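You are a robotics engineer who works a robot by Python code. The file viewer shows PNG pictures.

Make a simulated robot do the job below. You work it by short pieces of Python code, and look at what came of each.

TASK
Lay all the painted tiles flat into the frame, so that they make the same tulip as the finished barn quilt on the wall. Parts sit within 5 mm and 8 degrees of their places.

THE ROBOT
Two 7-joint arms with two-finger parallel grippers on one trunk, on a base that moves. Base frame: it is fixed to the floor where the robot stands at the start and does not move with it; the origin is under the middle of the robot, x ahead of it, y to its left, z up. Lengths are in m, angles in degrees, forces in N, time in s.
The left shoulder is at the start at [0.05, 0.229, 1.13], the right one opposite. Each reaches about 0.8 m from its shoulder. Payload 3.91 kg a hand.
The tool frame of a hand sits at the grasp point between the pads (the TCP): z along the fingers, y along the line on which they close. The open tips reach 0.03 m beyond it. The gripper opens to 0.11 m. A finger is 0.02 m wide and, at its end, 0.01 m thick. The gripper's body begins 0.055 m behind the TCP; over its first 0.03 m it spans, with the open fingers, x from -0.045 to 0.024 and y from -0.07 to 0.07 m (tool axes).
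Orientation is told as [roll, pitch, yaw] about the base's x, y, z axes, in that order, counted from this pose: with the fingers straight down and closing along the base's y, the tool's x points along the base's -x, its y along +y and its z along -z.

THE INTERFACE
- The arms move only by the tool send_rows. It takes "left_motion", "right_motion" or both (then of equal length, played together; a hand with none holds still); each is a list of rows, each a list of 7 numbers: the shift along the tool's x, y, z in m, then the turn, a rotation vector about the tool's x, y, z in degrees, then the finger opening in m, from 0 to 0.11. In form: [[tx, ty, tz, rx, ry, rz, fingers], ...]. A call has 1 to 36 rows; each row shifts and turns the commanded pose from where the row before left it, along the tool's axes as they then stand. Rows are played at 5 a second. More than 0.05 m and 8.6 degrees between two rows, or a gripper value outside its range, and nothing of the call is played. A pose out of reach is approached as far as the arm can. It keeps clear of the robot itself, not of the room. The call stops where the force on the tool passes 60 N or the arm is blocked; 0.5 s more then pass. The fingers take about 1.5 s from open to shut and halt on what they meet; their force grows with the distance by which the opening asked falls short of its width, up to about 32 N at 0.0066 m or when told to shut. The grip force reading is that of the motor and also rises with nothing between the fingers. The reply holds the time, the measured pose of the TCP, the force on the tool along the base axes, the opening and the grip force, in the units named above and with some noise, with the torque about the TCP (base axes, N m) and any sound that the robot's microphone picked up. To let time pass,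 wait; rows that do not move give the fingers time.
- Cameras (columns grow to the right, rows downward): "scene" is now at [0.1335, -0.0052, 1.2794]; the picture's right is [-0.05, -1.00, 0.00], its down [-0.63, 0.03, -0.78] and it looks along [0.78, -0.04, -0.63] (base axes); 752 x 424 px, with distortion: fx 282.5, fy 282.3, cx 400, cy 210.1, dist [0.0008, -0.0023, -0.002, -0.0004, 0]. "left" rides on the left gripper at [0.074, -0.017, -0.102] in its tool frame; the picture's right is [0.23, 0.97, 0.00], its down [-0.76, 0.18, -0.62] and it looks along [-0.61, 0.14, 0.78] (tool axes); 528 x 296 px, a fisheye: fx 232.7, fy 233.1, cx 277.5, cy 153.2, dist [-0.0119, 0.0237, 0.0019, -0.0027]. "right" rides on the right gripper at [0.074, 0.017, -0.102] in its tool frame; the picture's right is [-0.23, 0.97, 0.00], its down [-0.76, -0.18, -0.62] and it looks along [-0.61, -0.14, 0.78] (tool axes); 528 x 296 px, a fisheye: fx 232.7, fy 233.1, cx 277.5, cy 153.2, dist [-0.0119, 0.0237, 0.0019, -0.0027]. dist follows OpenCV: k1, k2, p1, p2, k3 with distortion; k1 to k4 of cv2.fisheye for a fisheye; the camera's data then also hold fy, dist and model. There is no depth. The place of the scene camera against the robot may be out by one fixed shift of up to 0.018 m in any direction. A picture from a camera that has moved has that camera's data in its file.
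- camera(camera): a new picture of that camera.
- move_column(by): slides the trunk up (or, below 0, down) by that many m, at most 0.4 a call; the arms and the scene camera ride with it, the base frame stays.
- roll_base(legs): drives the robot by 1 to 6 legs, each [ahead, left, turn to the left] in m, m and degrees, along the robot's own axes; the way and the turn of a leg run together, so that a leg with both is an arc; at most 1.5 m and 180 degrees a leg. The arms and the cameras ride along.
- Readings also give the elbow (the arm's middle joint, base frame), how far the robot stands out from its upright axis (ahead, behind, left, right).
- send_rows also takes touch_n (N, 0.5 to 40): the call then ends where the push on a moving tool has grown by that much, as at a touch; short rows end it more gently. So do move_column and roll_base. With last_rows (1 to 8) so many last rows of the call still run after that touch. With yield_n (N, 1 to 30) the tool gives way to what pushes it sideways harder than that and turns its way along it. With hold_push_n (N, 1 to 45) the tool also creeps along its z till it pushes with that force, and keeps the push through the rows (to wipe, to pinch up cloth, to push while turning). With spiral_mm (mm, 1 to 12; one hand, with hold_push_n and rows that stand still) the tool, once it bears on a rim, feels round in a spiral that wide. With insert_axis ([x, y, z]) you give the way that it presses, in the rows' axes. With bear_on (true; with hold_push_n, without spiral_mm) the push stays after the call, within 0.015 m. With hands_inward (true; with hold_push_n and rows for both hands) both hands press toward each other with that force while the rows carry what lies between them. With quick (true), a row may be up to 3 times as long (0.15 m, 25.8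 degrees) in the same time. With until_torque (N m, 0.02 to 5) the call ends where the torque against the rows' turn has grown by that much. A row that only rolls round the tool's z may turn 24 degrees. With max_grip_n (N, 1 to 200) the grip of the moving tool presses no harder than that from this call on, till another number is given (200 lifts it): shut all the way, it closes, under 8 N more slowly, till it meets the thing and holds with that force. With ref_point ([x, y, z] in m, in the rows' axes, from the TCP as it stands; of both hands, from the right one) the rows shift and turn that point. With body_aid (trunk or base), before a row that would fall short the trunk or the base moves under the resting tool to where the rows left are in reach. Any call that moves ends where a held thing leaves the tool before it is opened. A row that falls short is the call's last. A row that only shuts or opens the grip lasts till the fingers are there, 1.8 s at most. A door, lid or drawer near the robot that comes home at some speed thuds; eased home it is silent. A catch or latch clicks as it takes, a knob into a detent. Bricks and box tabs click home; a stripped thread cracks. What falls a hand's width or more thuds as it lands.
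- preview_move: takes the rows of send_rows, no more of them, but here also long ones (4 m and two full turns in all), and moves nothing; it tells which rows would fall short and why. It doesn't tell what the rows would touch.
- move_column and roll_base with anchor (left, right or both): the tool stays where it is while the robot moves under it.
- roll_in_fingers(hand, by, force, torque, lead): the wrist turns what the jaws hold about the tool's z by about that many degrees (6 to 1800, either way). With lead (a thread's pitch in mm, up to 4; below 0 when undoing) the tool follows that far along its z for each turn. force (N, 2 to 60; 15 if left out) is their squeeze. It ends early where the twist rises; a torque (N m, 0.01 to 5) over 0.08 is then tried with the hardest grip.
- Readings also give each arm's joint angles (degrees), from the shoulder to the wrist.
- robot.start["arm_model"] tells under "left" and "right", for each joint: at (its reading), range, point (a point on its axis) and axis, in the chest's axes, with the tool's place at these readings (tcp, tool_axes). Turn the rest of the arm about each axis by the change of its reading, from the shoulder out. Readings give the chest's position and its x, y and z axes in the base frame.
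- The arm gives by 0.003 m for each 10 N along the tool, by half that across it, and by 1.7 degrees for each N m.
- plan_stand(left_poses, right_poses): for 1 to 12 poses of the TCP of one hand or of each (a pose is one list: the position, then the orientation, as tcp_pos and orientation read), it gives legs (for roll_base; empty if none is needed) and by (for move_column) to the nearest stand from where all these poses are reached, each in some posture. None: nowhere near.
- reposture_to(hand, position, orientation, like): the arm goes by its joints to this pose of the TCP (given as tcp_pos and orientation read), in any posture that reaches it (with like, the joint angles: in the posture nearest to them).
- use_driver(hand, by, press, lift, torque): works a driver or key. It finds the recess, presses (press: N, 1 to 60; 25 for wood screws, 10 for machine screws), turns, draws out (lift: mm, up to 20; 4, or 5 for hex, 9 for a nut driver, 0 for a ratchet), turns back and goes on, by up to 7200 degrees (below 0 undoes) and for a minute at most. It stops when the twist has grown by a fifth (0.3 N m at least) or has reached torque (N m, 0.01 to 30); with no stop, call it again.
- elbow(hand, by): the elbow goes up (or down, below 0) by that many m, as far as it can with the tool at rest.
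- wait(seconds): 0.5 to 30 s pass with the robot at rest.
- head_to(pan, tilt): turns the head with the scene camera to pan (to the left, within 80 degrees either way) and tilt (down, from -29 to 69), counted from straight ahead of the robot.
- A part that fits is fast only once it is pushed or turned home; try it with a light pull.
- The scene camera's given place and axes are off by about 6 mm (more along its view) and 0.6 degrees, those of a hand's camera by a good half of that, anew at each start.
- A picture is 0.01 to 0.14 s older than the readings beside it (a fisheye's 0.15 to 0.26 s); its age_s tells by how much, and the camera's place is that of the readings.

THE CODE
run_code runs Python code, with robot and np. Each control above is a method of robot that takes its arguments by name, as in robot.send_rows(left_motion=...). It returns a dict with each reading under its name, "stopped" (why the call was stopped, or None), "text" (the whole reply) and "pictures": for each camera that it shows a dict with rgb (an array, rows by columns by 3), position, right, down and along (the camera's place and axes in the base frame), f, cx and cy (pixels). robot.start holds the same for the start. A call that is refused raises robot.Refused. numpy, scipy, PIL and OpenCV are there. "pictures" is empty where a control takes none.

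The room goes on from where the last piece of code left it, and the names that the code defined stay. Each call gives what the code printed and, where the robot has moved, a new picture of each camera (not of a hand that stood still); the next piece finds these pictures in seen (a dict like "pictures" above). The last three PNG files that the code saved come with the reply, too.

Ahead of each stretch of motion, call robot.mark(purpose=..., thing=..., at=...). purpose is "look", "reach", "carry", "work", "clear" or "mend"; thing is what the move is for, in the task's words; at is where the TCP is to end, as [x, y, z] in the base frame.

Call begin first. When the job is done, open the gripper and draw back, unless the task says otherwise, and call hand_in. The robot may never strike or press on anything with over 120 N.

Request:
begin()

```text
The code runs in /workdir/runs/start0.
t: 0.0
left_tcp_pos: [0.3475, 0.063, 1.1461]
left_orientation: [0.0, 0.0, 0.0]
left_ft_force: [-0.8, 0.7, -0.2]
left_moment: [0.02, -0.01, 0.01]
left_width: 0.1098
left_finger_force: 0.0
left_joint angles: [108.9, 25.1, -71.6, 106.5, -64.8, 109.2, -91.5]
left_elbow: [0.3204, 0.3441, 1.2294]
right_tcp_pos: [0.3607, -0.2088, 1.1616]
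right_orientation: [0.1, 0.0, 0.0]
right_ft_force: [0.3, 0.2, 0.5]
right_moment: [0.03, -0.02, -0.01]
right_width: 0.1101
right_finger_force: 0.1
right_joint angles: [112.2, 49.6, -73.4, 110.2, -62.7, 115.0, -111.0]
right_elbow: [0.2469, -0.4516, 1.2192]
trunk travel left (down, up): [-0.35, 0.153]
robot x, y, heading: [-0.0024, 0.003, 0.1]
stands out: [0.405, 0.295, 0.406, 0.52]
chest position: [-0.0004, -0.0005, 1.1299]
chest axes: [[1.0, 0.0, 0.0], [0.0, 1.0, 0.0], [0.0, 0.0, 1.0]]
head pan, tilt: [-2.8, 38.9]
at 0 s; pictures: scene, right, left
```

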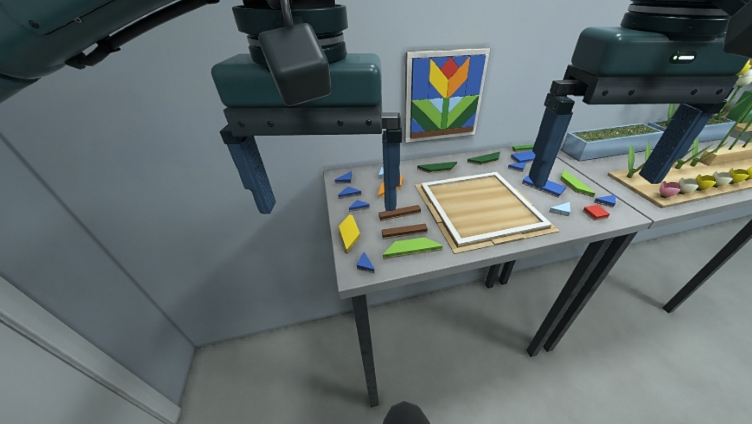

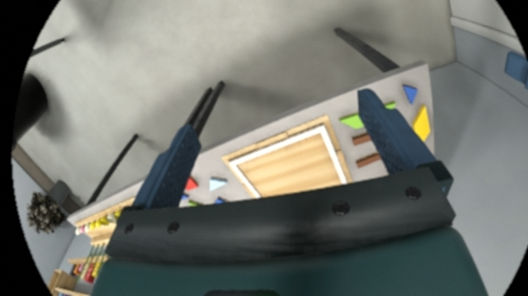

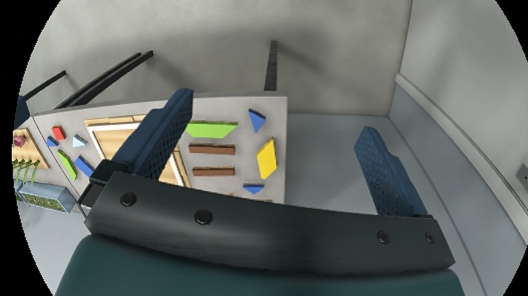

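```python
import cv2, os
from PIL import Image
print(robot.start.keys())
for k,v in robot.start['pictures'].items():
    print(k,{a:(b if a!='rgb' else b.shape) for a,b in v.items()})
print(robot.start['arm_model'])
im=robot.start['pictures']['scene']['rgb']
Image.fromarray(im[30:290,310:670]).resize((1440,1040),Image.LANCZOS).save('a.png')
Image.fromarray(im[40:150,395:500]).resize((1050,1100),Image.LANCZOS).save('b.png')
print(os.getcwd(), [m for m in dir(robot) if not m.startswith('_')])
```

```text
dict_keys(['stopped', 'text', 't', 'left_tcp_pos', 'left_orientation', 'left_ft_force', 'left_moment', 'left_width', 'left_finger_force', 'left_joint angles', 'left_elbow', 'right_tcp_pos', 'right_orientation', 'right_ft_force', 'right_moment', 'right_width', 'right_finger_force', 'right_joint angles', 'right_elbow', 'trunk travel left (down, up)', 'robot x, y, heading', 'stands out', 'chest position', 'chest axes', 'head pan, tilt', 'pictures', 'arm_model'])
scene {'position': array([ 0.1335, -0.0052,  1.2794]), 'right': array([-0.0497, -0.9988,  0.    ]), 'down': array([-0.6266,  0.0312, -0.7787]), 'along': array([ 0.7778, -0.0387, -0.6274]), 'f': 282.5, 'cx': 400.0, 'cy': 210.1, 'fy': 282.3, 'dist': array([ 0.0008, -0.0023, -0.002 , -0.0004,  0.    ]), 'model': 'radial', 'age_s': 0.029, 'rgb': (424, 752, 3)}
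right {'position': array([ 0.2848, -0.1902,  1.2646]), 'right': array([ 0.2271,  0.9738, -0.0011]), 'down': array([ 0.7618, -0.177 ,  0.6231]), 'along': array([ 0.6067, -0.1424, -0.7821]), 'f': 232.7, 'cx': 277.5, 'cy': 153.2, 'fy': 233.1, 'dist': array([-0.0119,  0.0237,  0.0019, -0.0027]), 'model': 'fisheye', 'age_s': 0.209, 'rgb': (296, 528, 3)}
left {'position': array([0.2721, 0.0467, 1.2469]), 'right': array([-2.270e-01,  9.739e-01,  2.000e-04]), 'down': array([0.7625, 0.1775, 0.6222]), 'along': array([ 0.6059,  0.1414, -0.7829]), 'f': 232.7, 'cx': 277.5, 'cy': 153.2, 'fy': 233.1, 'dist': array([-0.0119,  0.0237,  0.0019, -0.0027]), 'model': 'fisheye', 'age_s': 0.236, 'rgb': (296, 528, 3)}
{'left': {'at': [108.86, 25.11, -71.55, 106.46, -64.81, 109.17, -91.53], 'range': [[-66.0, 170.0], [-23.0, 147.0], [-147.0, 147.0], [2.0, 144.0], [-164.0, 164.0], [-115.0, 115.0], [-172.0, 172.0]], 'point': [[0.05, 0.1646, 0.0], [0.05, 0.229, 0.0], [0.1297, 0.2685, 0.0272], [0.3212, 0.3434, 0.0993], [0.3416, 0.256, 0.1389], [0.3466, 0.0634, 0.2061], [0.3466, 0.0634, 0.1511]], 'axis': [[0.0, -1.0, 0.0], [-0.3232, 0.0, 0.9463], [-0.8569, -0.4244, -0.2926], [0.4336, -0.2865, -0.8543], [-0.0245, 0.944, -0.329], [0.9997, 0.0261, 0.0004], [-0.0004, 0.0006, 1.0]], 'slides': [False, False, False, False, False, False, False], 'tcp': [0.3467, 0.0633, 0.0161], 'tool_axes': [[-1.0, 0.0007, -0.0004], [0.0007, 1.0, -0.0006], [0.0004, -0.0006, -1.0]]}, 'right': {'at': [112.18, 49.6, -73.38, 110.2, -62.67, 114.99, -111.05], 'range': [[-66.0, 170.0], [-23.0, 147.0], [-147.0, 147.0], [2.0, 144.0], [-164.0, 164.0], [-115.0, 115.0], [-172.0, 172.0]], 'point': [[0.05, -0.1646, 0.0], [0.05, -0.229, 0.0], [0.1058, -0.2998, 0.0227], [0.2474, -0.4527, 0.0866], [0.2938, -0.3815, 0.1355], [0.3603, -0.2089,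 0.2217], [0.3603, -0.2089, 0.1667]], 'axis': [[0.0, -1.0, 0.0], [0.3774, 0.0, -0.926], [0.6002, -0.7616, 0.2446], [-0.5634, -0.1854, 0.8051], [0.3256, 0.8458, 0.4226], [-0.9332, 0.3593, 0.0], [0.0001, 0.0002, -1.0]], 'slides': [False, False, False, False, False, False, False], 'tcp': [0.3603, -0.2089, 0.0317], 'tool_axes': [[-1.0, 0.0001, -0.0001], [0.0001, 1.0, 0.0002], [0.0001, 0.0002, -1.0]]}}
/workdir/runs/start0 ['Refused', 'start']
at 0 s; pictures: a.png, b.png
```

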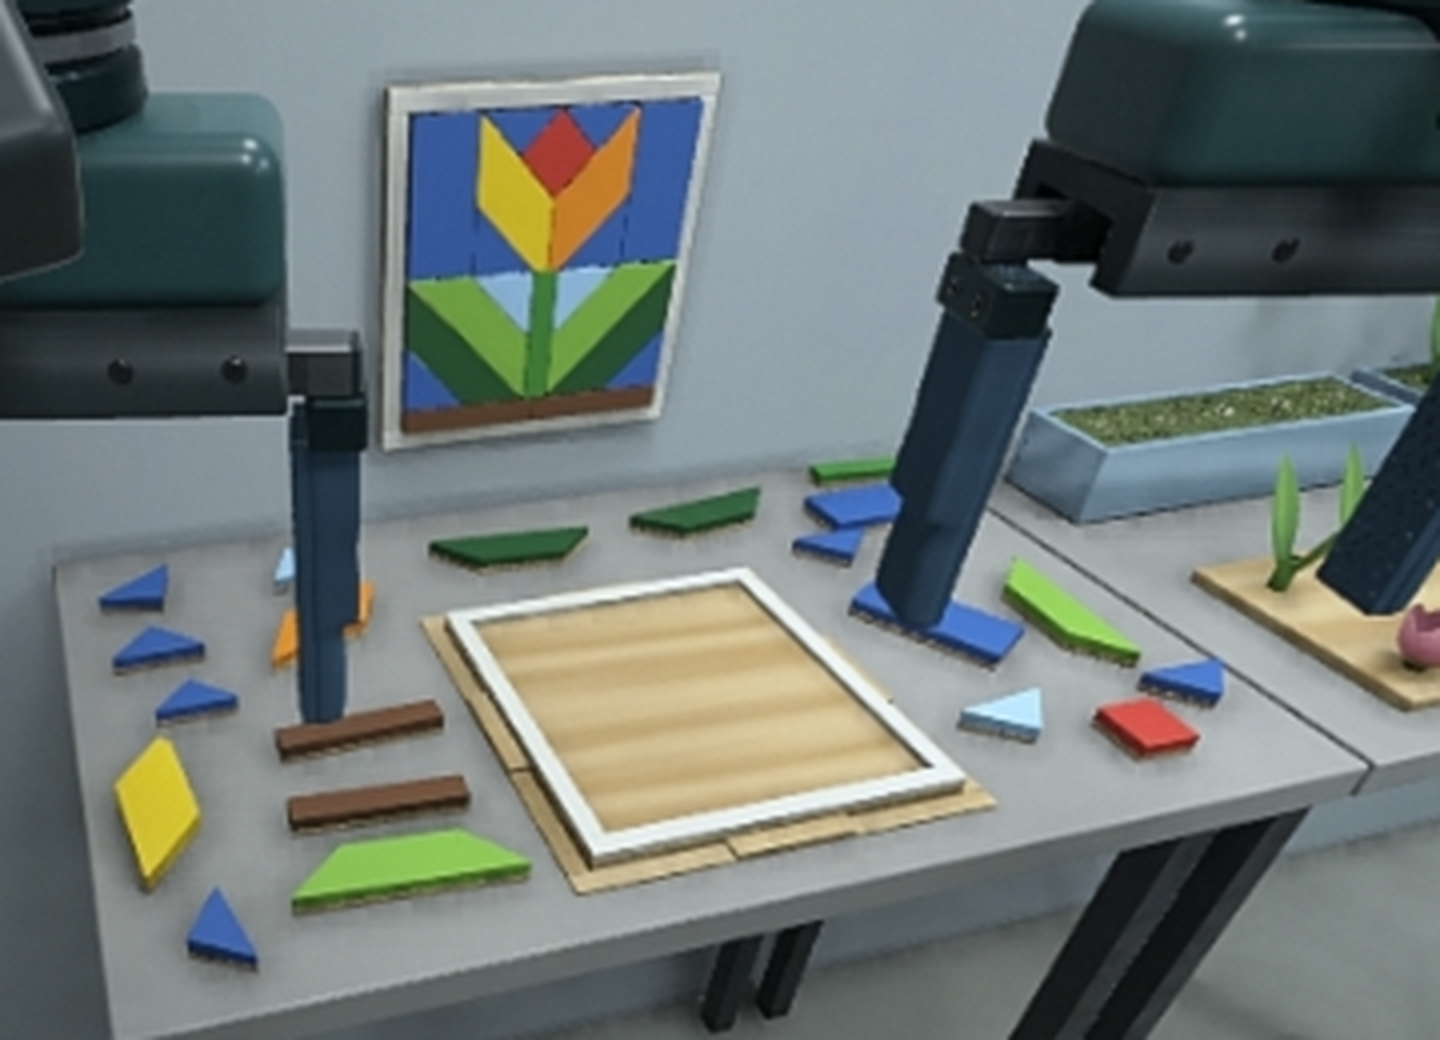

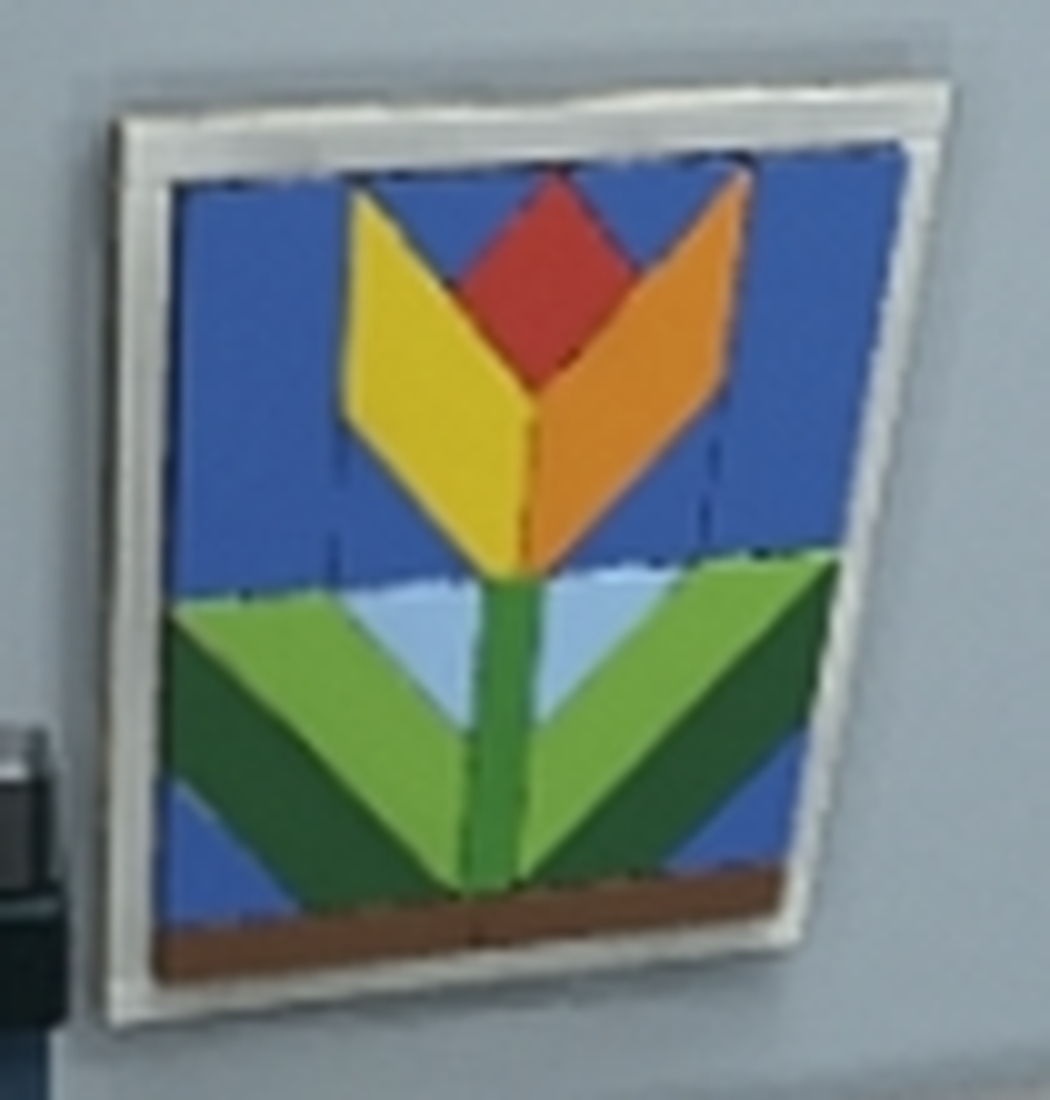

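```python
from scipy.spatial.transform import Rotation as Rot
from scipy.optimize import least_squares
np.set_printoptions(precision=4,suppress=True,linewidth=160)
def Kof(p): return np.array([[p['f'],0,p['cx']],[0,p['fy'],p['cy']],[0,0,1.]])
def Rc(p):
    R=np.array([p['right'],p['down'],p['along']],float).T
    u,s,vt=np.linalg.svd(R); return u@vt
def rays(p,uv):
    uv=np.array(uv,float).reshape(-1,1,2)
    if p['model']=='fisheye': n=cv2.fisheye.undistortPoints(uv,Kof(p),np.array(p['dist'],float))
    else: n=cv2.undistortPoints(uv,Kof(p),np.array(p['dist'],float))
    n=n.reshape(-1,2); d=np.c_[n,np.ones(len(n))]@Rc(p).T
    return d/np.linalg.norm(d,axis=1)[:,None]
def proj(p,X):
    X=np.array(X,float).reshape(-1,3); c=(X-p['position'])@Rc(p)
    k=p['dist']
    if p['model']=='fisheye':
        r=np.hypot(c[:,0],c[:,1])+1e-12; th=np.arctan2(r,c[:,2])
        td=th*(1+k[0]*th**2+k[1]*th**4+k[2]*th**6+k[3]*th**8)
        x=c[:,0]/r*td; y=c[:,1]/r*td
    else:
        a=c[:,0]/c[:,2]; b=c[:,1]/c[:,2]; r2=a*a+b*b
        g=1+k[0]*r2+k[1]*r2**2+k[4]*r2**3
        x=a*g+2*k[2]*a*b+k[3]*(r2+2*a*a); y=b*g+k[2]*(r2+2*b*b)+2*k[3]*a*b
    return np.c_[p['f']*x+p['cx'],p['fy']*y+p['cy']]
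def onz(p,uv,z):
    d=rays(p,uv); t=(z-p['position'][2])/d[:,2]; return p['position']+d*t[:,None]
def tri(obs):
    A=np.zeros((3,3));b=np.zeros(3)
    for p,uv in obs:
        d=rays(p,uv)[0]; M=np.eye(3)-np.outer(d,d); A+=M; b+=M@p['position']
    return np.linalg.solve(A,b)
def snap(cam,n=6):
    ps=[];rs=[]
    for i in range(n):
        r=robot.camera(camera=cam); ps.append(r['pictures'][cam]); rs.append(r)
    p=dict(ps[-1]); p['rgb']=np.mean([q['rgb'].astype(np.float32) for q in ps],0)
    for k in ['position','right','down','along']: p[k]=np.mean([q[k] for q in ps],0)
    p['r']=rs[-1]; p['rs']=rs; p['cam']=cam
    return p
def save(im,name,s=1):
    im=np.clip(im,0,255).astype(np.uint8)
    if s!=1: im=cv2.resize(im,None,fx=s,fy=s,interpolation=cv2.INTER_CUBIC)
    Image.fromarray(im).save(name)
S0=snap('scene'); L0=snap('left'); R0=snap('right')
print(S0['r']['text']); print(S0['r'].keys())
print([q['pictures']['left']['position'] for q in L0['rs']])
save(L0['rgb'][60:230,0:320],'a.png',4); save(R0['rgb'][40:230,160:460],'b.png',4); save(S0['rgb'][130:310,310:670],'c.png',4)
```

```text
taken
dict_keys(['stopped', 'text', 'taken', 'pictures'])
[array([0.2721, 0.0467, 1.2469]), array([0.2721, 0.0467, 1.2469]), array([0.2721, 0.0467, 1.2469]), array([0.2721, 0.0467, 1.2469]), array([0.2721, 0.0467, 1.2469]), array([0.2721, 0.0467, 1.2469])]
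at 0 s; pictures: a.png, b.png, c.png
```

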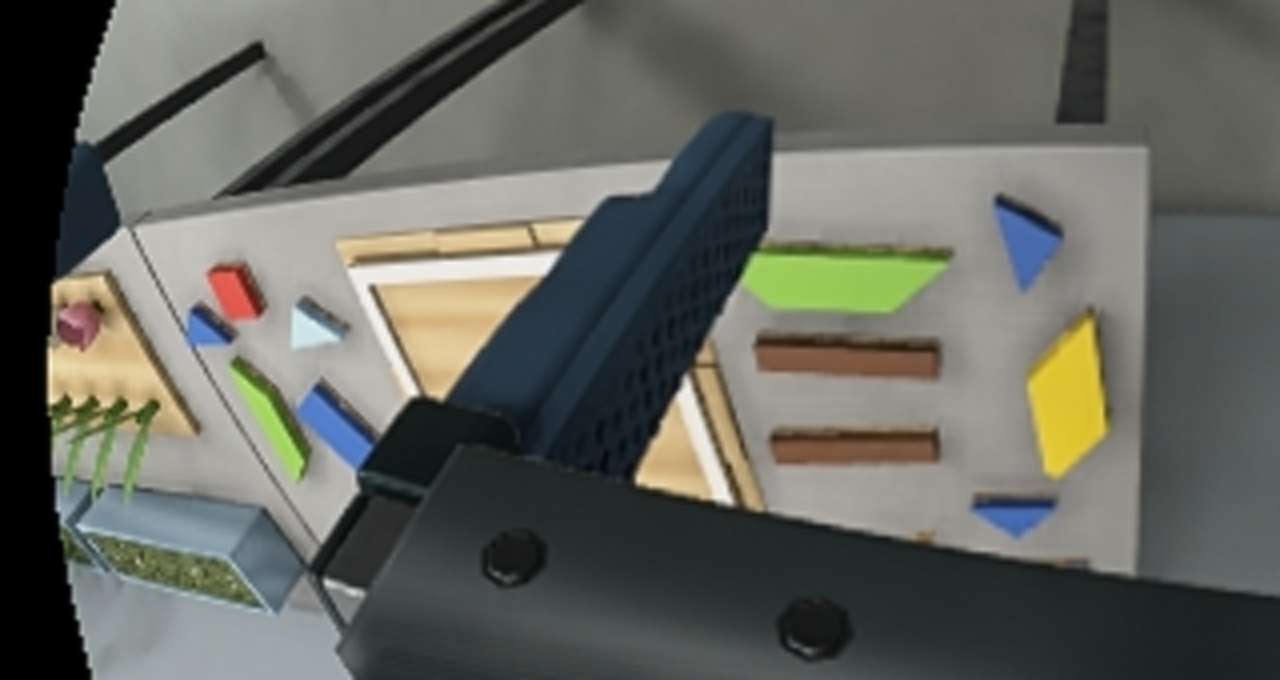

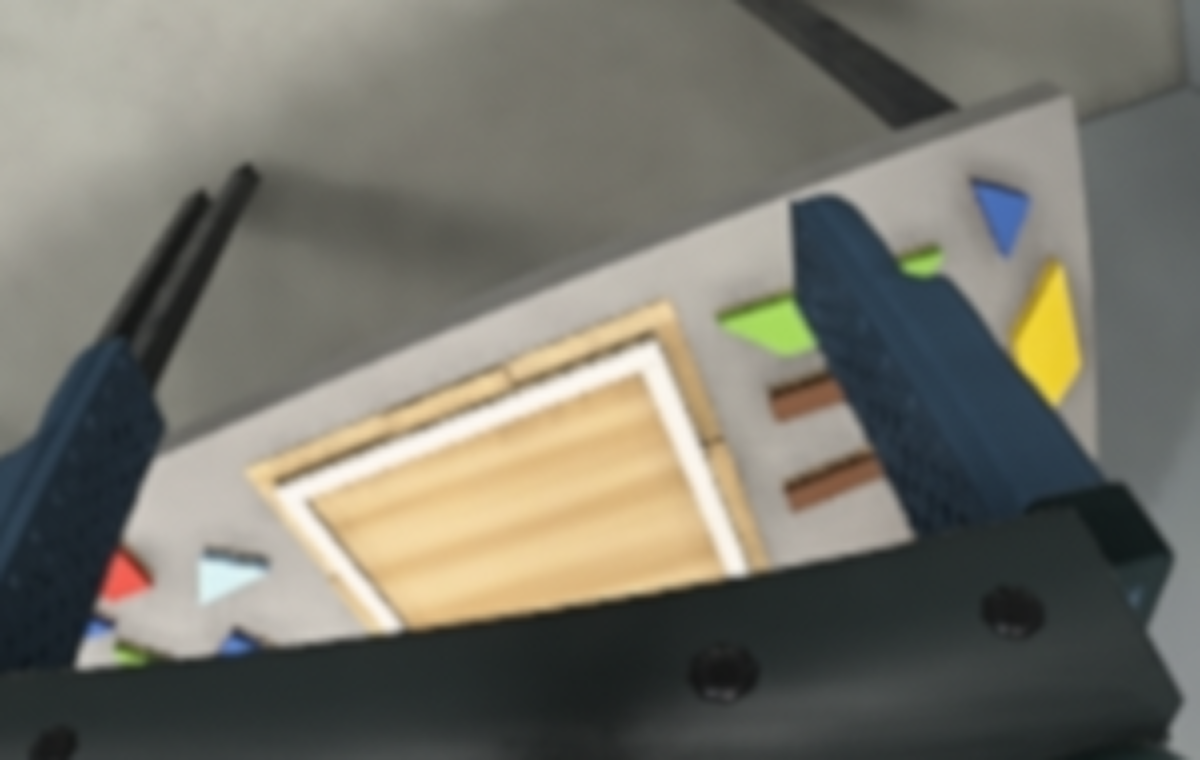

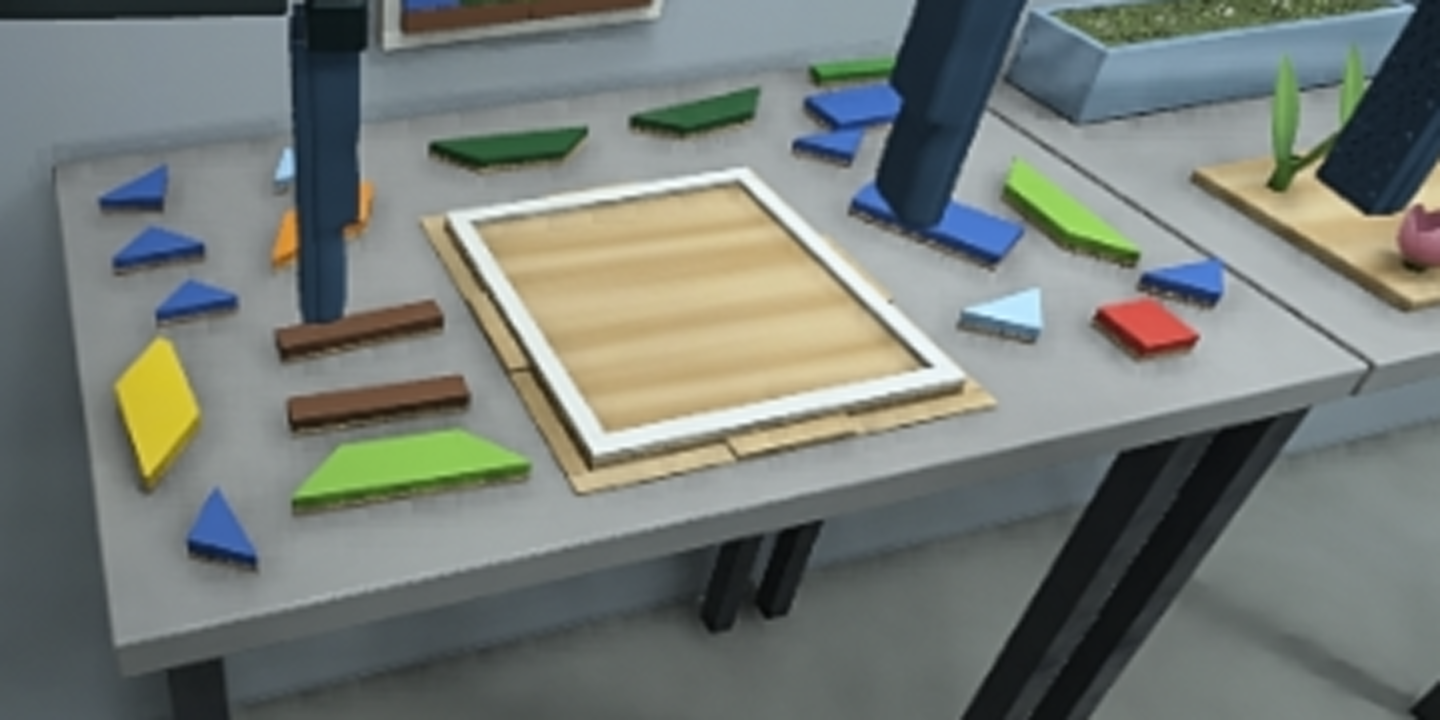

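```python
def s(u,v): return (310+(u+.5)/4-.5,130+(v+.5)/4-.5)
def l(u,v): return ((u+.5)/4-.5,60+(v+.5)/4-.5)
def r_(u,v): return (160+(u+.5)/4-.5,40+(v+.5)/4-.5)
pts={'tabFL':[(S0,s(116,647)),(L0,l(1150,147)),(R0,r_(1074,97))],
'tabFR':[(S0,s(1371,365)),(L0,l(130,226))],
'baseFR':[(S0,s(997,404)),(L0,l(335,241)),(R0,r_(245,470))],
'baseFL':[(S0,s(578,492)),(R0,r_(670,299))],
'bluetip':[(S0,s(218,487)),(L0,l(1023,293)),(R0,r_(1008,259))],
'frameFRin':[(S0,s(930,367)),(L0,l(370,284)),(R0,r_(306,499))],
'lbtip':[(S0,s(1041,287)),(L0,l(290,351)),(R0,r_(201,607))]}
for k,o in pts.items():
    X=tri(o); print(k,X,[np.round(proj(p,X)[0]-uv,1) for p,uv in o])
def topview(p,z,x0,x1,y0,y1,res=0.001,T=None):
    xs=np.arange(x1,x0,-res); ys=np.arange(y1,y0,-res)
    Y,X=np.meshgrid(ys,xs); P=np.c_[X.ravel(),Y.ravel(),np.full(X.size,z)]
    if T is not None: P=P@T[:3,:3].T+T[:3,3]
    uv=proj(p,P).astype(np.float32).reshape(X.shape+(2,))
    return cv2.remap(p['rgb'].astype(np.float32),uv[...,0],uv[...,1],cv2.INTER_CUBIC)
```

```text
tabFL [0.4558 0.1018 0.8277] [array([-4.1,  0.2]), array([-3.6,  0.2]), array([-0.5, -0.7])]
tabFR [ 0.6174 -0.641   0.8339] [array([ 0.8, -1.3]), array([ 0.7, -0.9])]
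baseFR [ 0.612  -0.4146  0.8159] [array([ 1.2, -0.6]), array([ 0.7, -0.1]), array([ 0.3, -0.2])]
baseFL [ 0.5418 -0.1412  0.829 ] [array([-0.2, -0.3]), array([-0.3, -0.3])]
bluetip [0.5456 0.0569 0.8391] [array([-3.3, -0.2]), array([-2.7, -0.3]), array([-0.6, -0.3])]
frameFRin [ 0.6344 -0.3791  0.8273] [array([ 1. , -0.5]), array([0.6, 0.1]), array([ 0.2, -0.4])]
lbtip [ 0.7166 -0.4929  0.8252] [array([ 0.9, -1.5]), array([ 0.8, -0.5]), array([-0.1, -0.6])]
at 0 s; pictures: none, as the robot has not moved
```

```python
save(topview(S0,0.835,0.40,1.20,-0.8,0.25,0.00075),'a.png')
q=np.float32([[170,186],[910,143],[783,909],[155,984]]); q=(q+.5)/10-.5+np.float32([395,40])
H=cv2.getPerspectiveTransform(np.float32([[50,50],[850,50],[850,950],[50,950]]),q)
save(cv2.warpPerspective(S0['rgb'],H,(900,1000),flags=cv2.INTER_CUBIC|cv2.WARP_INVERSE_MAP),'b.png')
print(onz(S0,[s(116,647),s(1371,365),s(56,167)],0.825))
print(onz(S0,[s(604,433),s(930,367),s(738,180),s(476,223)],0.835))
```

```text
[[ 0.4577  0.0948  0.825 ]
 [ 0.6223 -0.6481  0.825 ]
 [ 0.8987  0.1927  0.825 ]]
[[ 0.5787 -0.163   0.835 ]
 [ 0.6241 -0.3696  0.835 ]
 [ 0.838  -0.3201  0.835 ]
 [ 0.7911 -0.1185  0.835 ]]
at 0 s; pictures: a.png, b.png
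```

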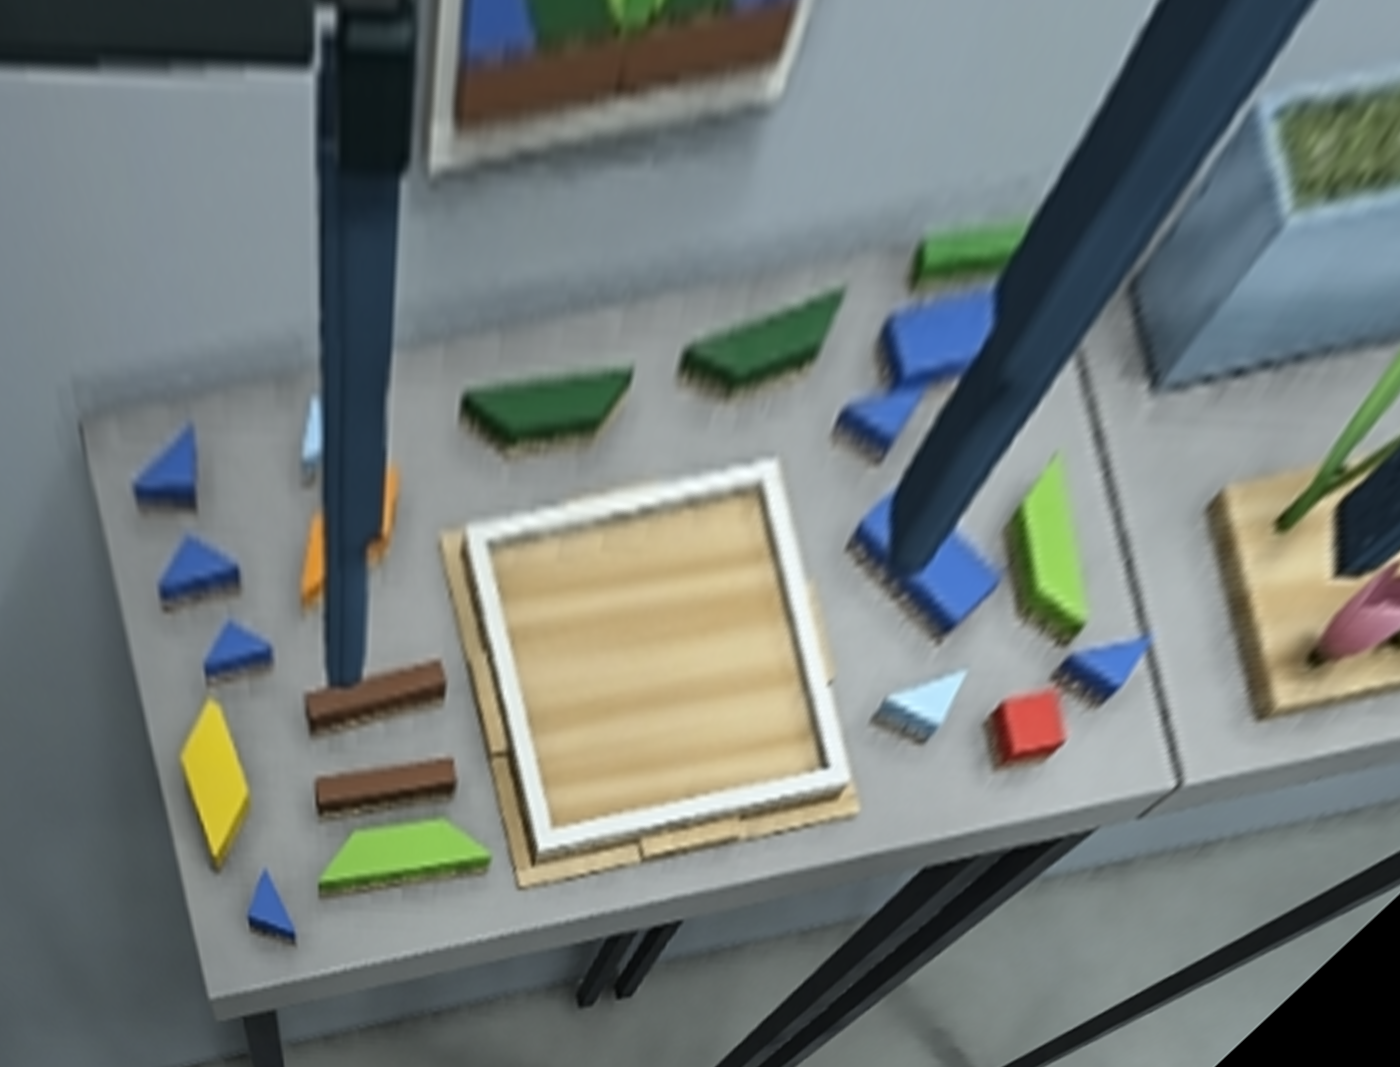

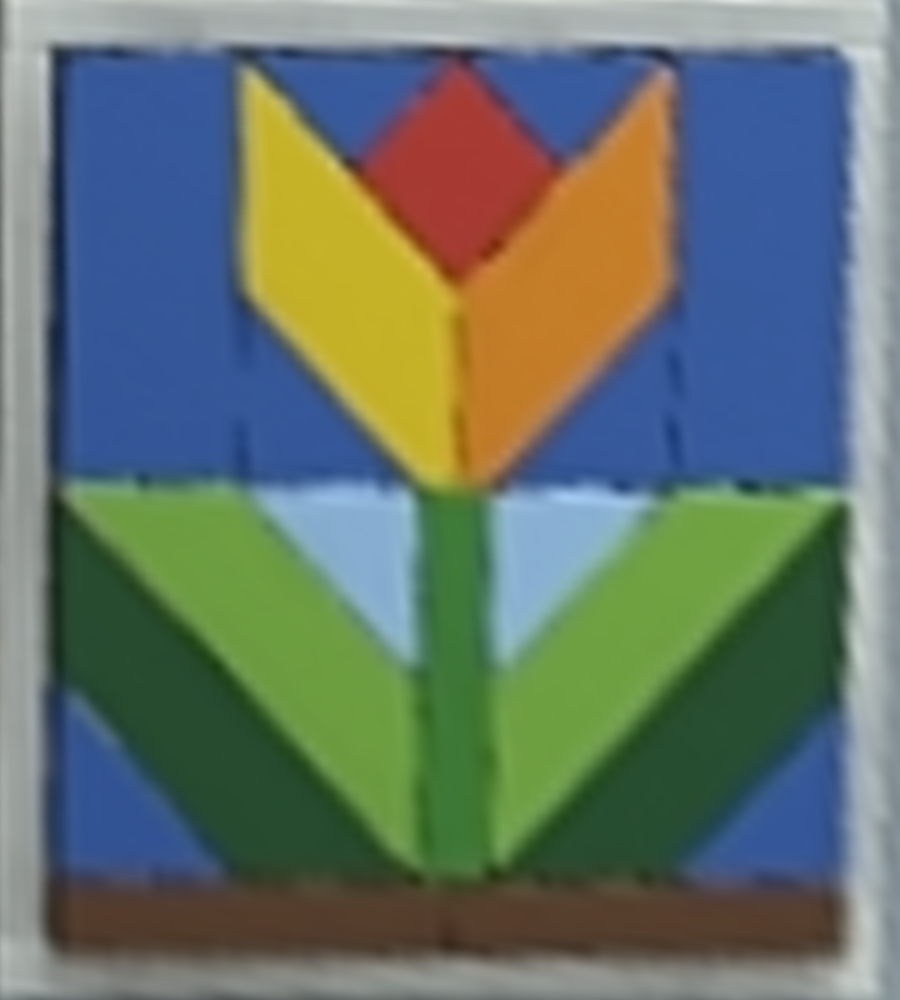

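```python
import time
AM=robot.start['arm_model']
R_DOWN=np.diag([-1.,1,-1])
def Rtool(rpy): return Rot.from_euler('xyz',rpy,degrees=True).as_matrix()@R_DOWN
def fk(hand,q,full=False):
    m=AM[hand]; R=np.eye(3); t=np.zeros(3); P=[];A=[]
    for i in range(7):
        a=np.array(m['axis'][i]); a=a/np.linalg.norm(a); p=np.array(m['point'][i])
        P.append(R@p+t); A.append(R@a)
        Ri=Rot.from_rotvec(a*np.radians(q[i]-m['at'][i])).as_matrix()
        t=R@(p-Ri@p)+t; R=R@Ri
    pos=R@np.array(m['tcp'])+t; Rt=R@np.array(m['tool_axes']).T
    return (pos,Rt,np.array(P),np.array(A)) if full else (pos,Rt)
th=np.radians(12.5); n=np.array([np.cos(th),np.sin(th)]); lft=np.array([-n[1],n[0]])
def tv(px,py): return np.array([1.2-py*.00075,0.25-px*.00075])
T0={'stem':(985,245),'rectA':(950,330),'dgR':(760,335),'dgL':(550,405),'b1':(170,470),'b4':(270,905),'lgL':(400,850),'red':(1030,720),'b6':(1110,660),'fc':(655,665)}
o=np.array([0.4577,0.0948])
for k,v in T0.items(): print(k,tv(*v),round((tv(*v)-o)@n,3),round((tv(*v)-o)@lft,3))
pose=lambda k:[*tv(*T0[k]),0.86,0,0,12.5]
print(robot.plan_stand(left_poses=[pose(k) for k in ['dgL','b1','b4','lgL','fc']],right_poses=[pose(k) for k in ['stem','rectA','dgR','red','b6','fc']]))
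```

```text
stem [ 1.0162 -0.4888] 0.419 -0.691
rectA [ 0.9525 -0.4625] 0.362 -0.651
dgR [ 0.9487 -0.32  ] 0.39 -0.511
dgL [ 0.8962 -0.1625] 0.372 -0.346
b1 [0.8475 0.1225] 0.387 -0.057
b4 [0.5212 0.0475] 0.052 -0.06
lgL [ 0.5625 -0.05  ] 0.071 -0.164
red [ 0.66   -0.5225] 0.064 -0.646
b6 [ 0.705  -0.5825] 0.095 -0.715
fc [ 0.7012 -0.2413] 0.165 -0.381
{'stopped': None, 'text': 'legs: [[0.375, -0.3, 0.0], [0.0, 0.0, 15.0]]\nby: 0.1', 'legs': [[0.375, -0.3, 0.0], [0.0, 0.0, 15.0]], 'by': 0.1, 'pictures': {}}
at 0 s; pictures: scene
```

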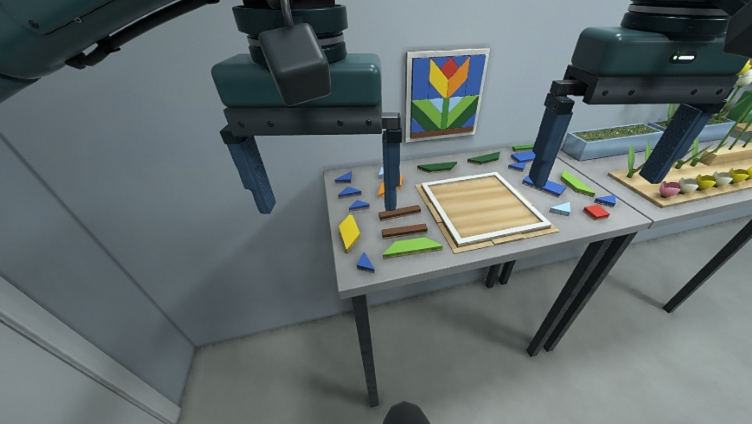

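```python
robot.mark(purpose='look',thing='table and the floor before it',at=list(robot.start['right_tcp_pos']))
r=robot.head_to(pan=0,tilt=56)
print(r['text'])
S1=snap('scene')
save(S1['rgb'],'a.png',2)
```

```text
t: 1.2
left_tcp_pos: [0.3475, 0.063, 1.1461]
left_orientation: [0.0, 0.0, 0.0]
left_ft_force: [-0.8, -0.9, -0.9]
left_moment: [0.01, -0.03, 0.01]
left_width: 0.1098
left_finger_force: 0.2
left_joint angles: [108.9, 25.1, -71.6, 106.5, -64.8, 109.2, -91.5]
left_elbow: [0.3204, 0.3441, 1.2294]
right_tcp_pos: [0.3607, -0.2088, 1.1616]
right_orientation: [0.1, 0.0, 0.0]
right_ft_force: [-0.2, 0.3, -0.4]
right_moment: [0.01, 0.0, 0.0]
right_width: 0.1101
right_finger_force: 0.1
right_joint angles: [112.2, 49.6, -73.4, 110.2, -62.7, 115.0, -111.0]
right_elbow: [0.2469, -0.4516, 1.2192]
trunk travel left (down, up): [-0.35, 0.153]
robot x, y, heading: [-0.0024, 0.003, 0.1]
stands out: [0.405, 0.295, 0.407, 0.52]
chest position: [-0.0004, -0.0005, 1.1299]
chest axes: [[1.0, 0.0, 0.0], [0.0, 1.0, 0.0], [0.0, 0.0, 1.0]]
head pan, tilt: [0.1, 56.1]
at 1 s; pictures: scene, a.png
```

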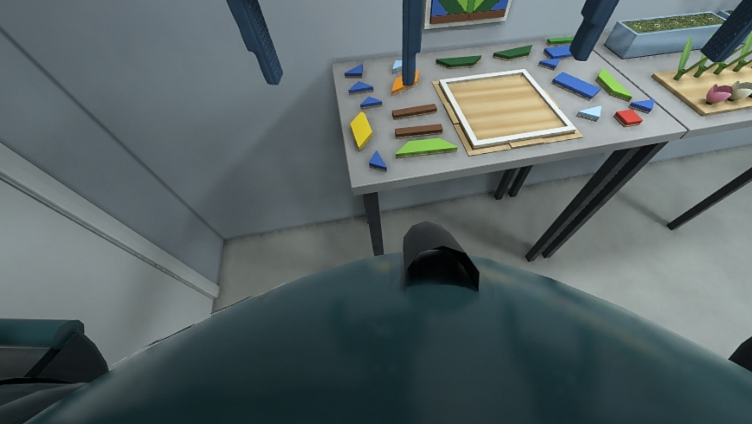

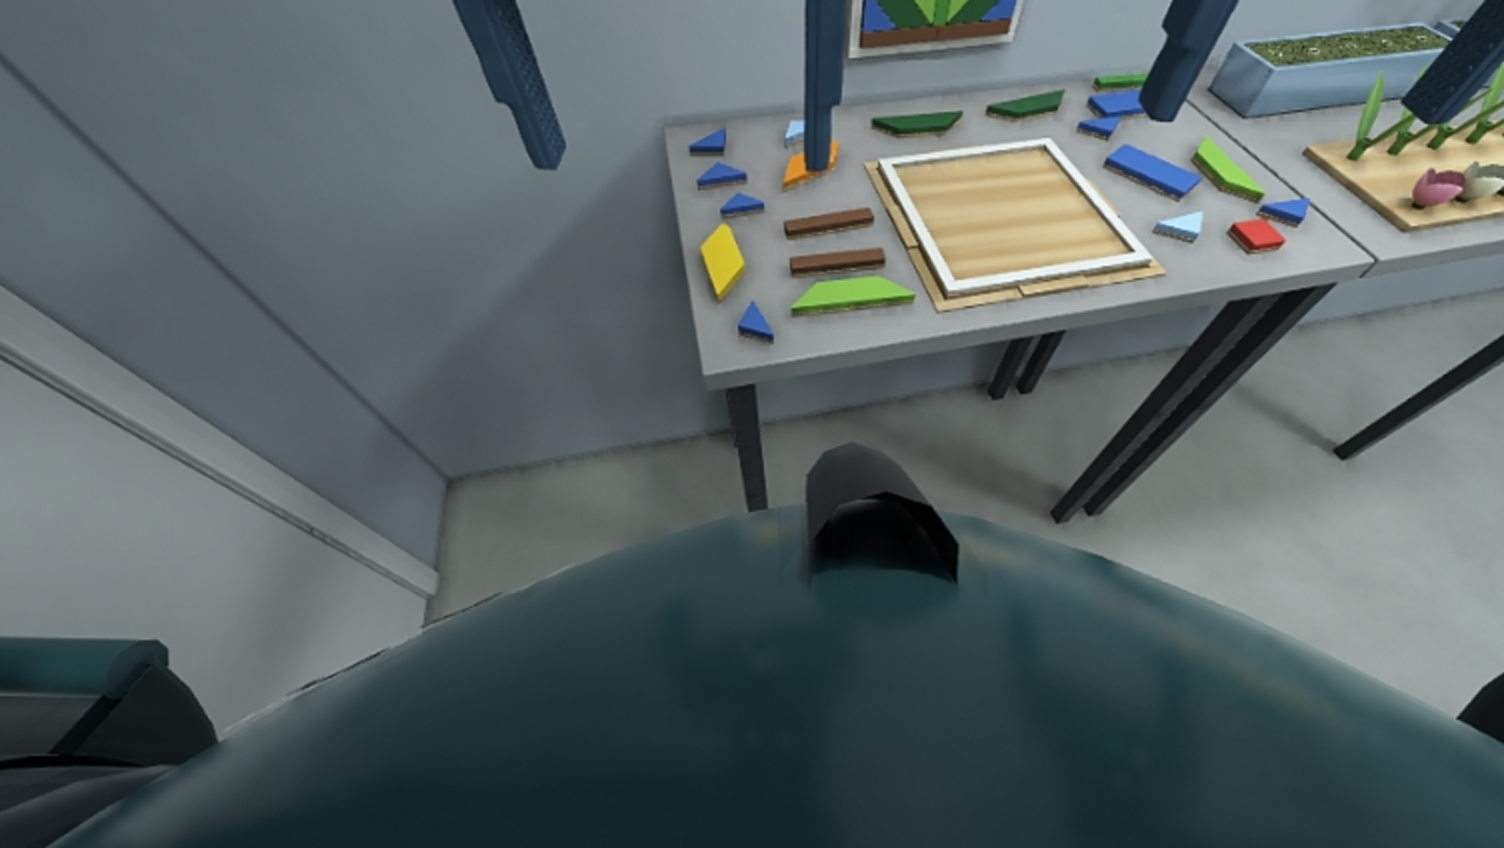

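```python
print(S0['position'],S1['position'],S1['along'])
print(onz(S1,[(1062/2,522/2),(1092/2,516/2),(998/2,399/2),(447/2,480/2)],0.0), onz(S0,[(374,407),(532,356),(489,288),(196,347)],0))
for P in [onz(S0,[(374,407),(532,356),(489,288),(196,347)],0)]:
    for p in P: print((p[:2]-o)@n,(p[:2]-o)@lft)
print(robot.plan_stand(left_poses=[pose(k) for k in ['dgL','b1','fc']],right_poses=[pose(k) for k in ['stem','fc']])['text'])
print(robot.plan_stand(left_poses=[[0.5,0.2,0.86,0,0,0]])['text'])
save(topview(S1,0.835,0.40,1.20,-0.8,0.25,0.00075),'a.png')
```

```text
[ 0.1335 -0.0052  1.2794] [0.1135 0.0001 1.2508] [ 0.5579  0.0006 -0.8299]
[[ 0.662  -0.6232  0.    ]
 [ 0.6774 -0.6991  0.    ]
 [ 1.0244 -0.5408  0.    ]
 [ 0.7726  0.8791  0.    ]] [[ 0.5081  0.0768  0.    ]
 [ 0.6657 -0.6136  0.    ]
 [ 1.0272 -0.5292  0.    ]
 [ 0.7792  0.8828  0.    ]]
0.0452766020286099 -0.02851255409340974
0.0497499886523724 -0.7366456681317605
0.4209171066476567 -0.7324847583756954
0.4844791488122155 0.6997552272979618
legs: [[0.375, -0.225, 0.0], [0.0, 0.0, 15.0]]
by: -0.1
legs: []
by: 0.0
at 1 s; pictures: scene, a.png
```

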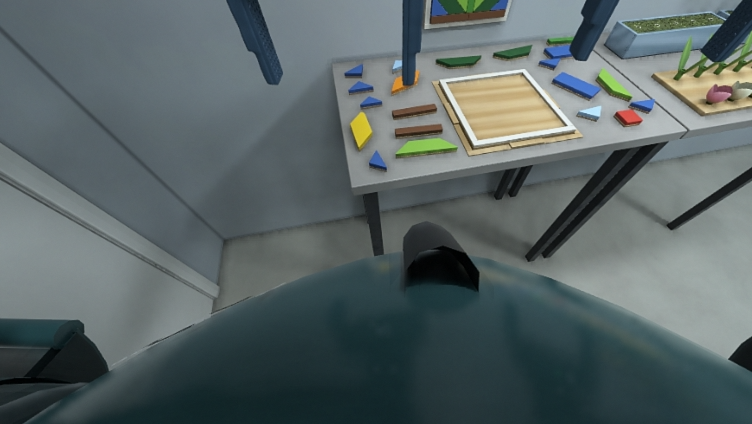

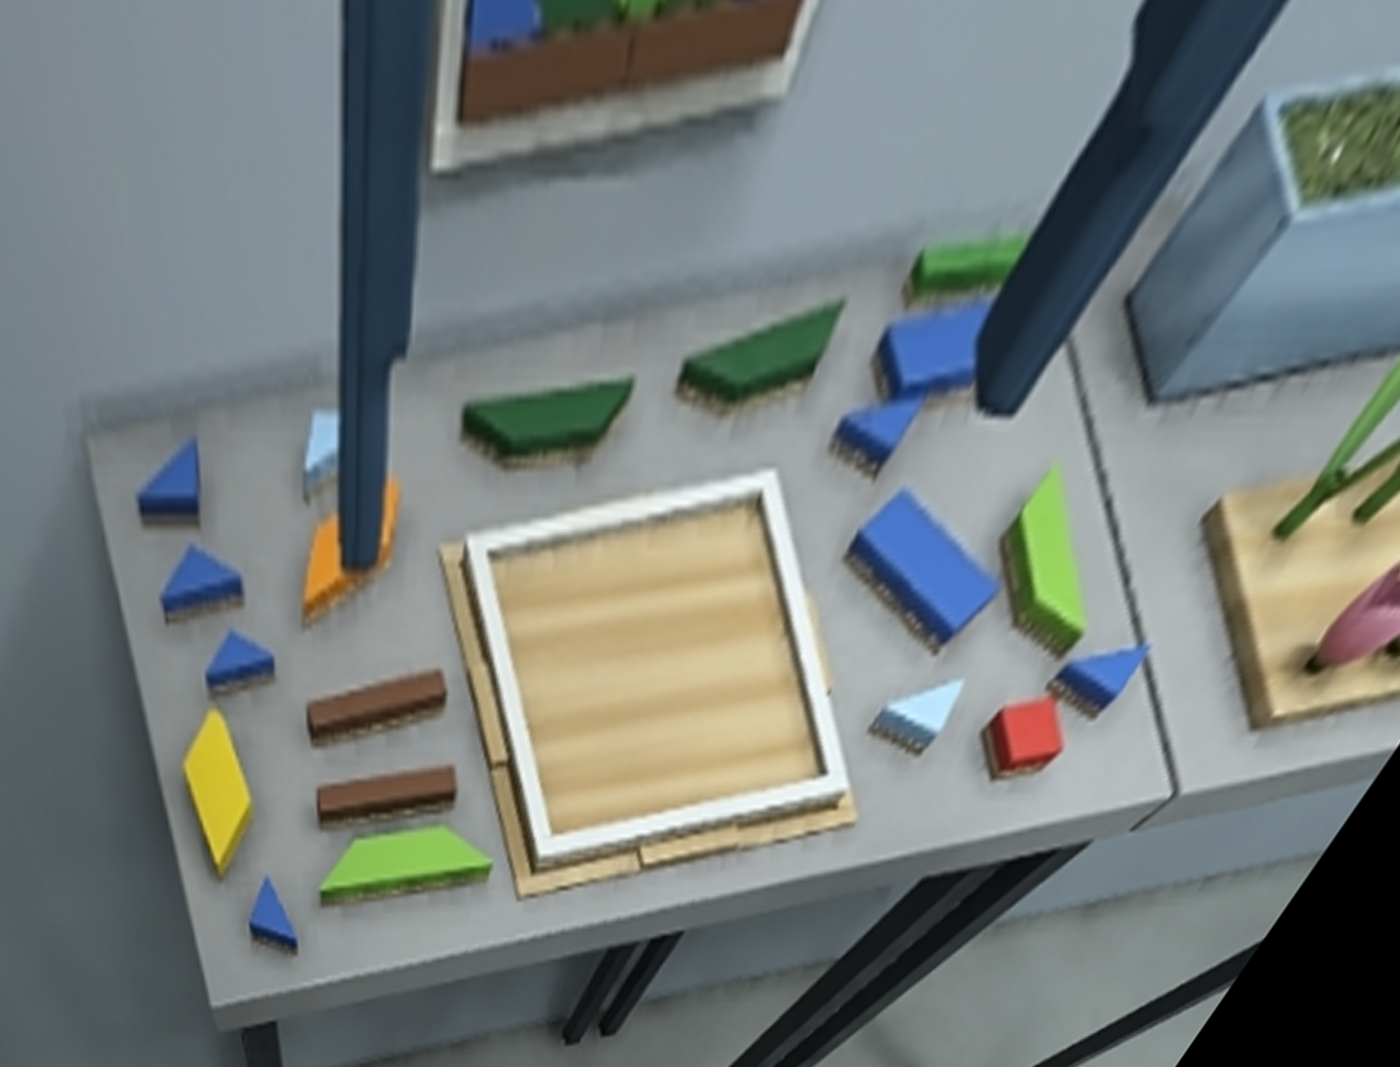

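```python
robot.mark(purpose='reach',thing='painted tiles on the table',at=[0.53,-0.49,1.16])
robot.head_to(pan=0,tilt=39)
r=robot.roll_base(legs=[[0.089,-0.382,12.5]])
print(r['text'])
S2=snap('scene'); L2=snap('left'); R2=snap('right'); st2=r
save(S2['rgb'],'a.png',2)
```

```text
t: 6.2
left_tcp_pos: [0.4587, -0.2336, 1.1455]
left_orientation: [-0.1, 0.1, 12.7]
left_ft_force: [-0.4, 0.4, -0.4]
left_moment: [0.01, -0.01, 0.0]
left_width: 0.1098
left_finger_force: 0.0
left_joint angles: [108.9, 25.1, -71.6, 106.5, -64.8, 109.2, -91.5]
left_elbow: [0.3703, 0.0326, 1.229]
right_tcp_pos: [0.5312, -0.4968, 1.1618]
right_orientation: [0.1, 0.0, 12.7]
right_ft_force: [-0.5, 0.0, -1.1]
right_moment: [0.02, -0.01, 0.0]
right_width: 0.1101
right_finger_force: 0.2
right_joint angles: [112.2, 49.6, -73.4, 110.2, -62.7, 115.0, -111.1]
right_elbow: [0.4742, -0.7583, 1.2162]
trunk travel left (down, up): [-0.35, 0.153]
robot x, y, heading: [0.1328, -0.3707, 12.6]
stands out: [0.405, 0.295, 0.406, 0.52]
chest position: [0.1353, -0.3716, 1.1305]
chest axes: [[0.9756, 0.2196, 0.0001], [-0.2196, 0.9756, 0.0006], [0.0001, -0.0006, 1.0]]
head pan, tilt: [0.1, 38.9]
at 6 s; pictures: scene, right, left, a.png
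```

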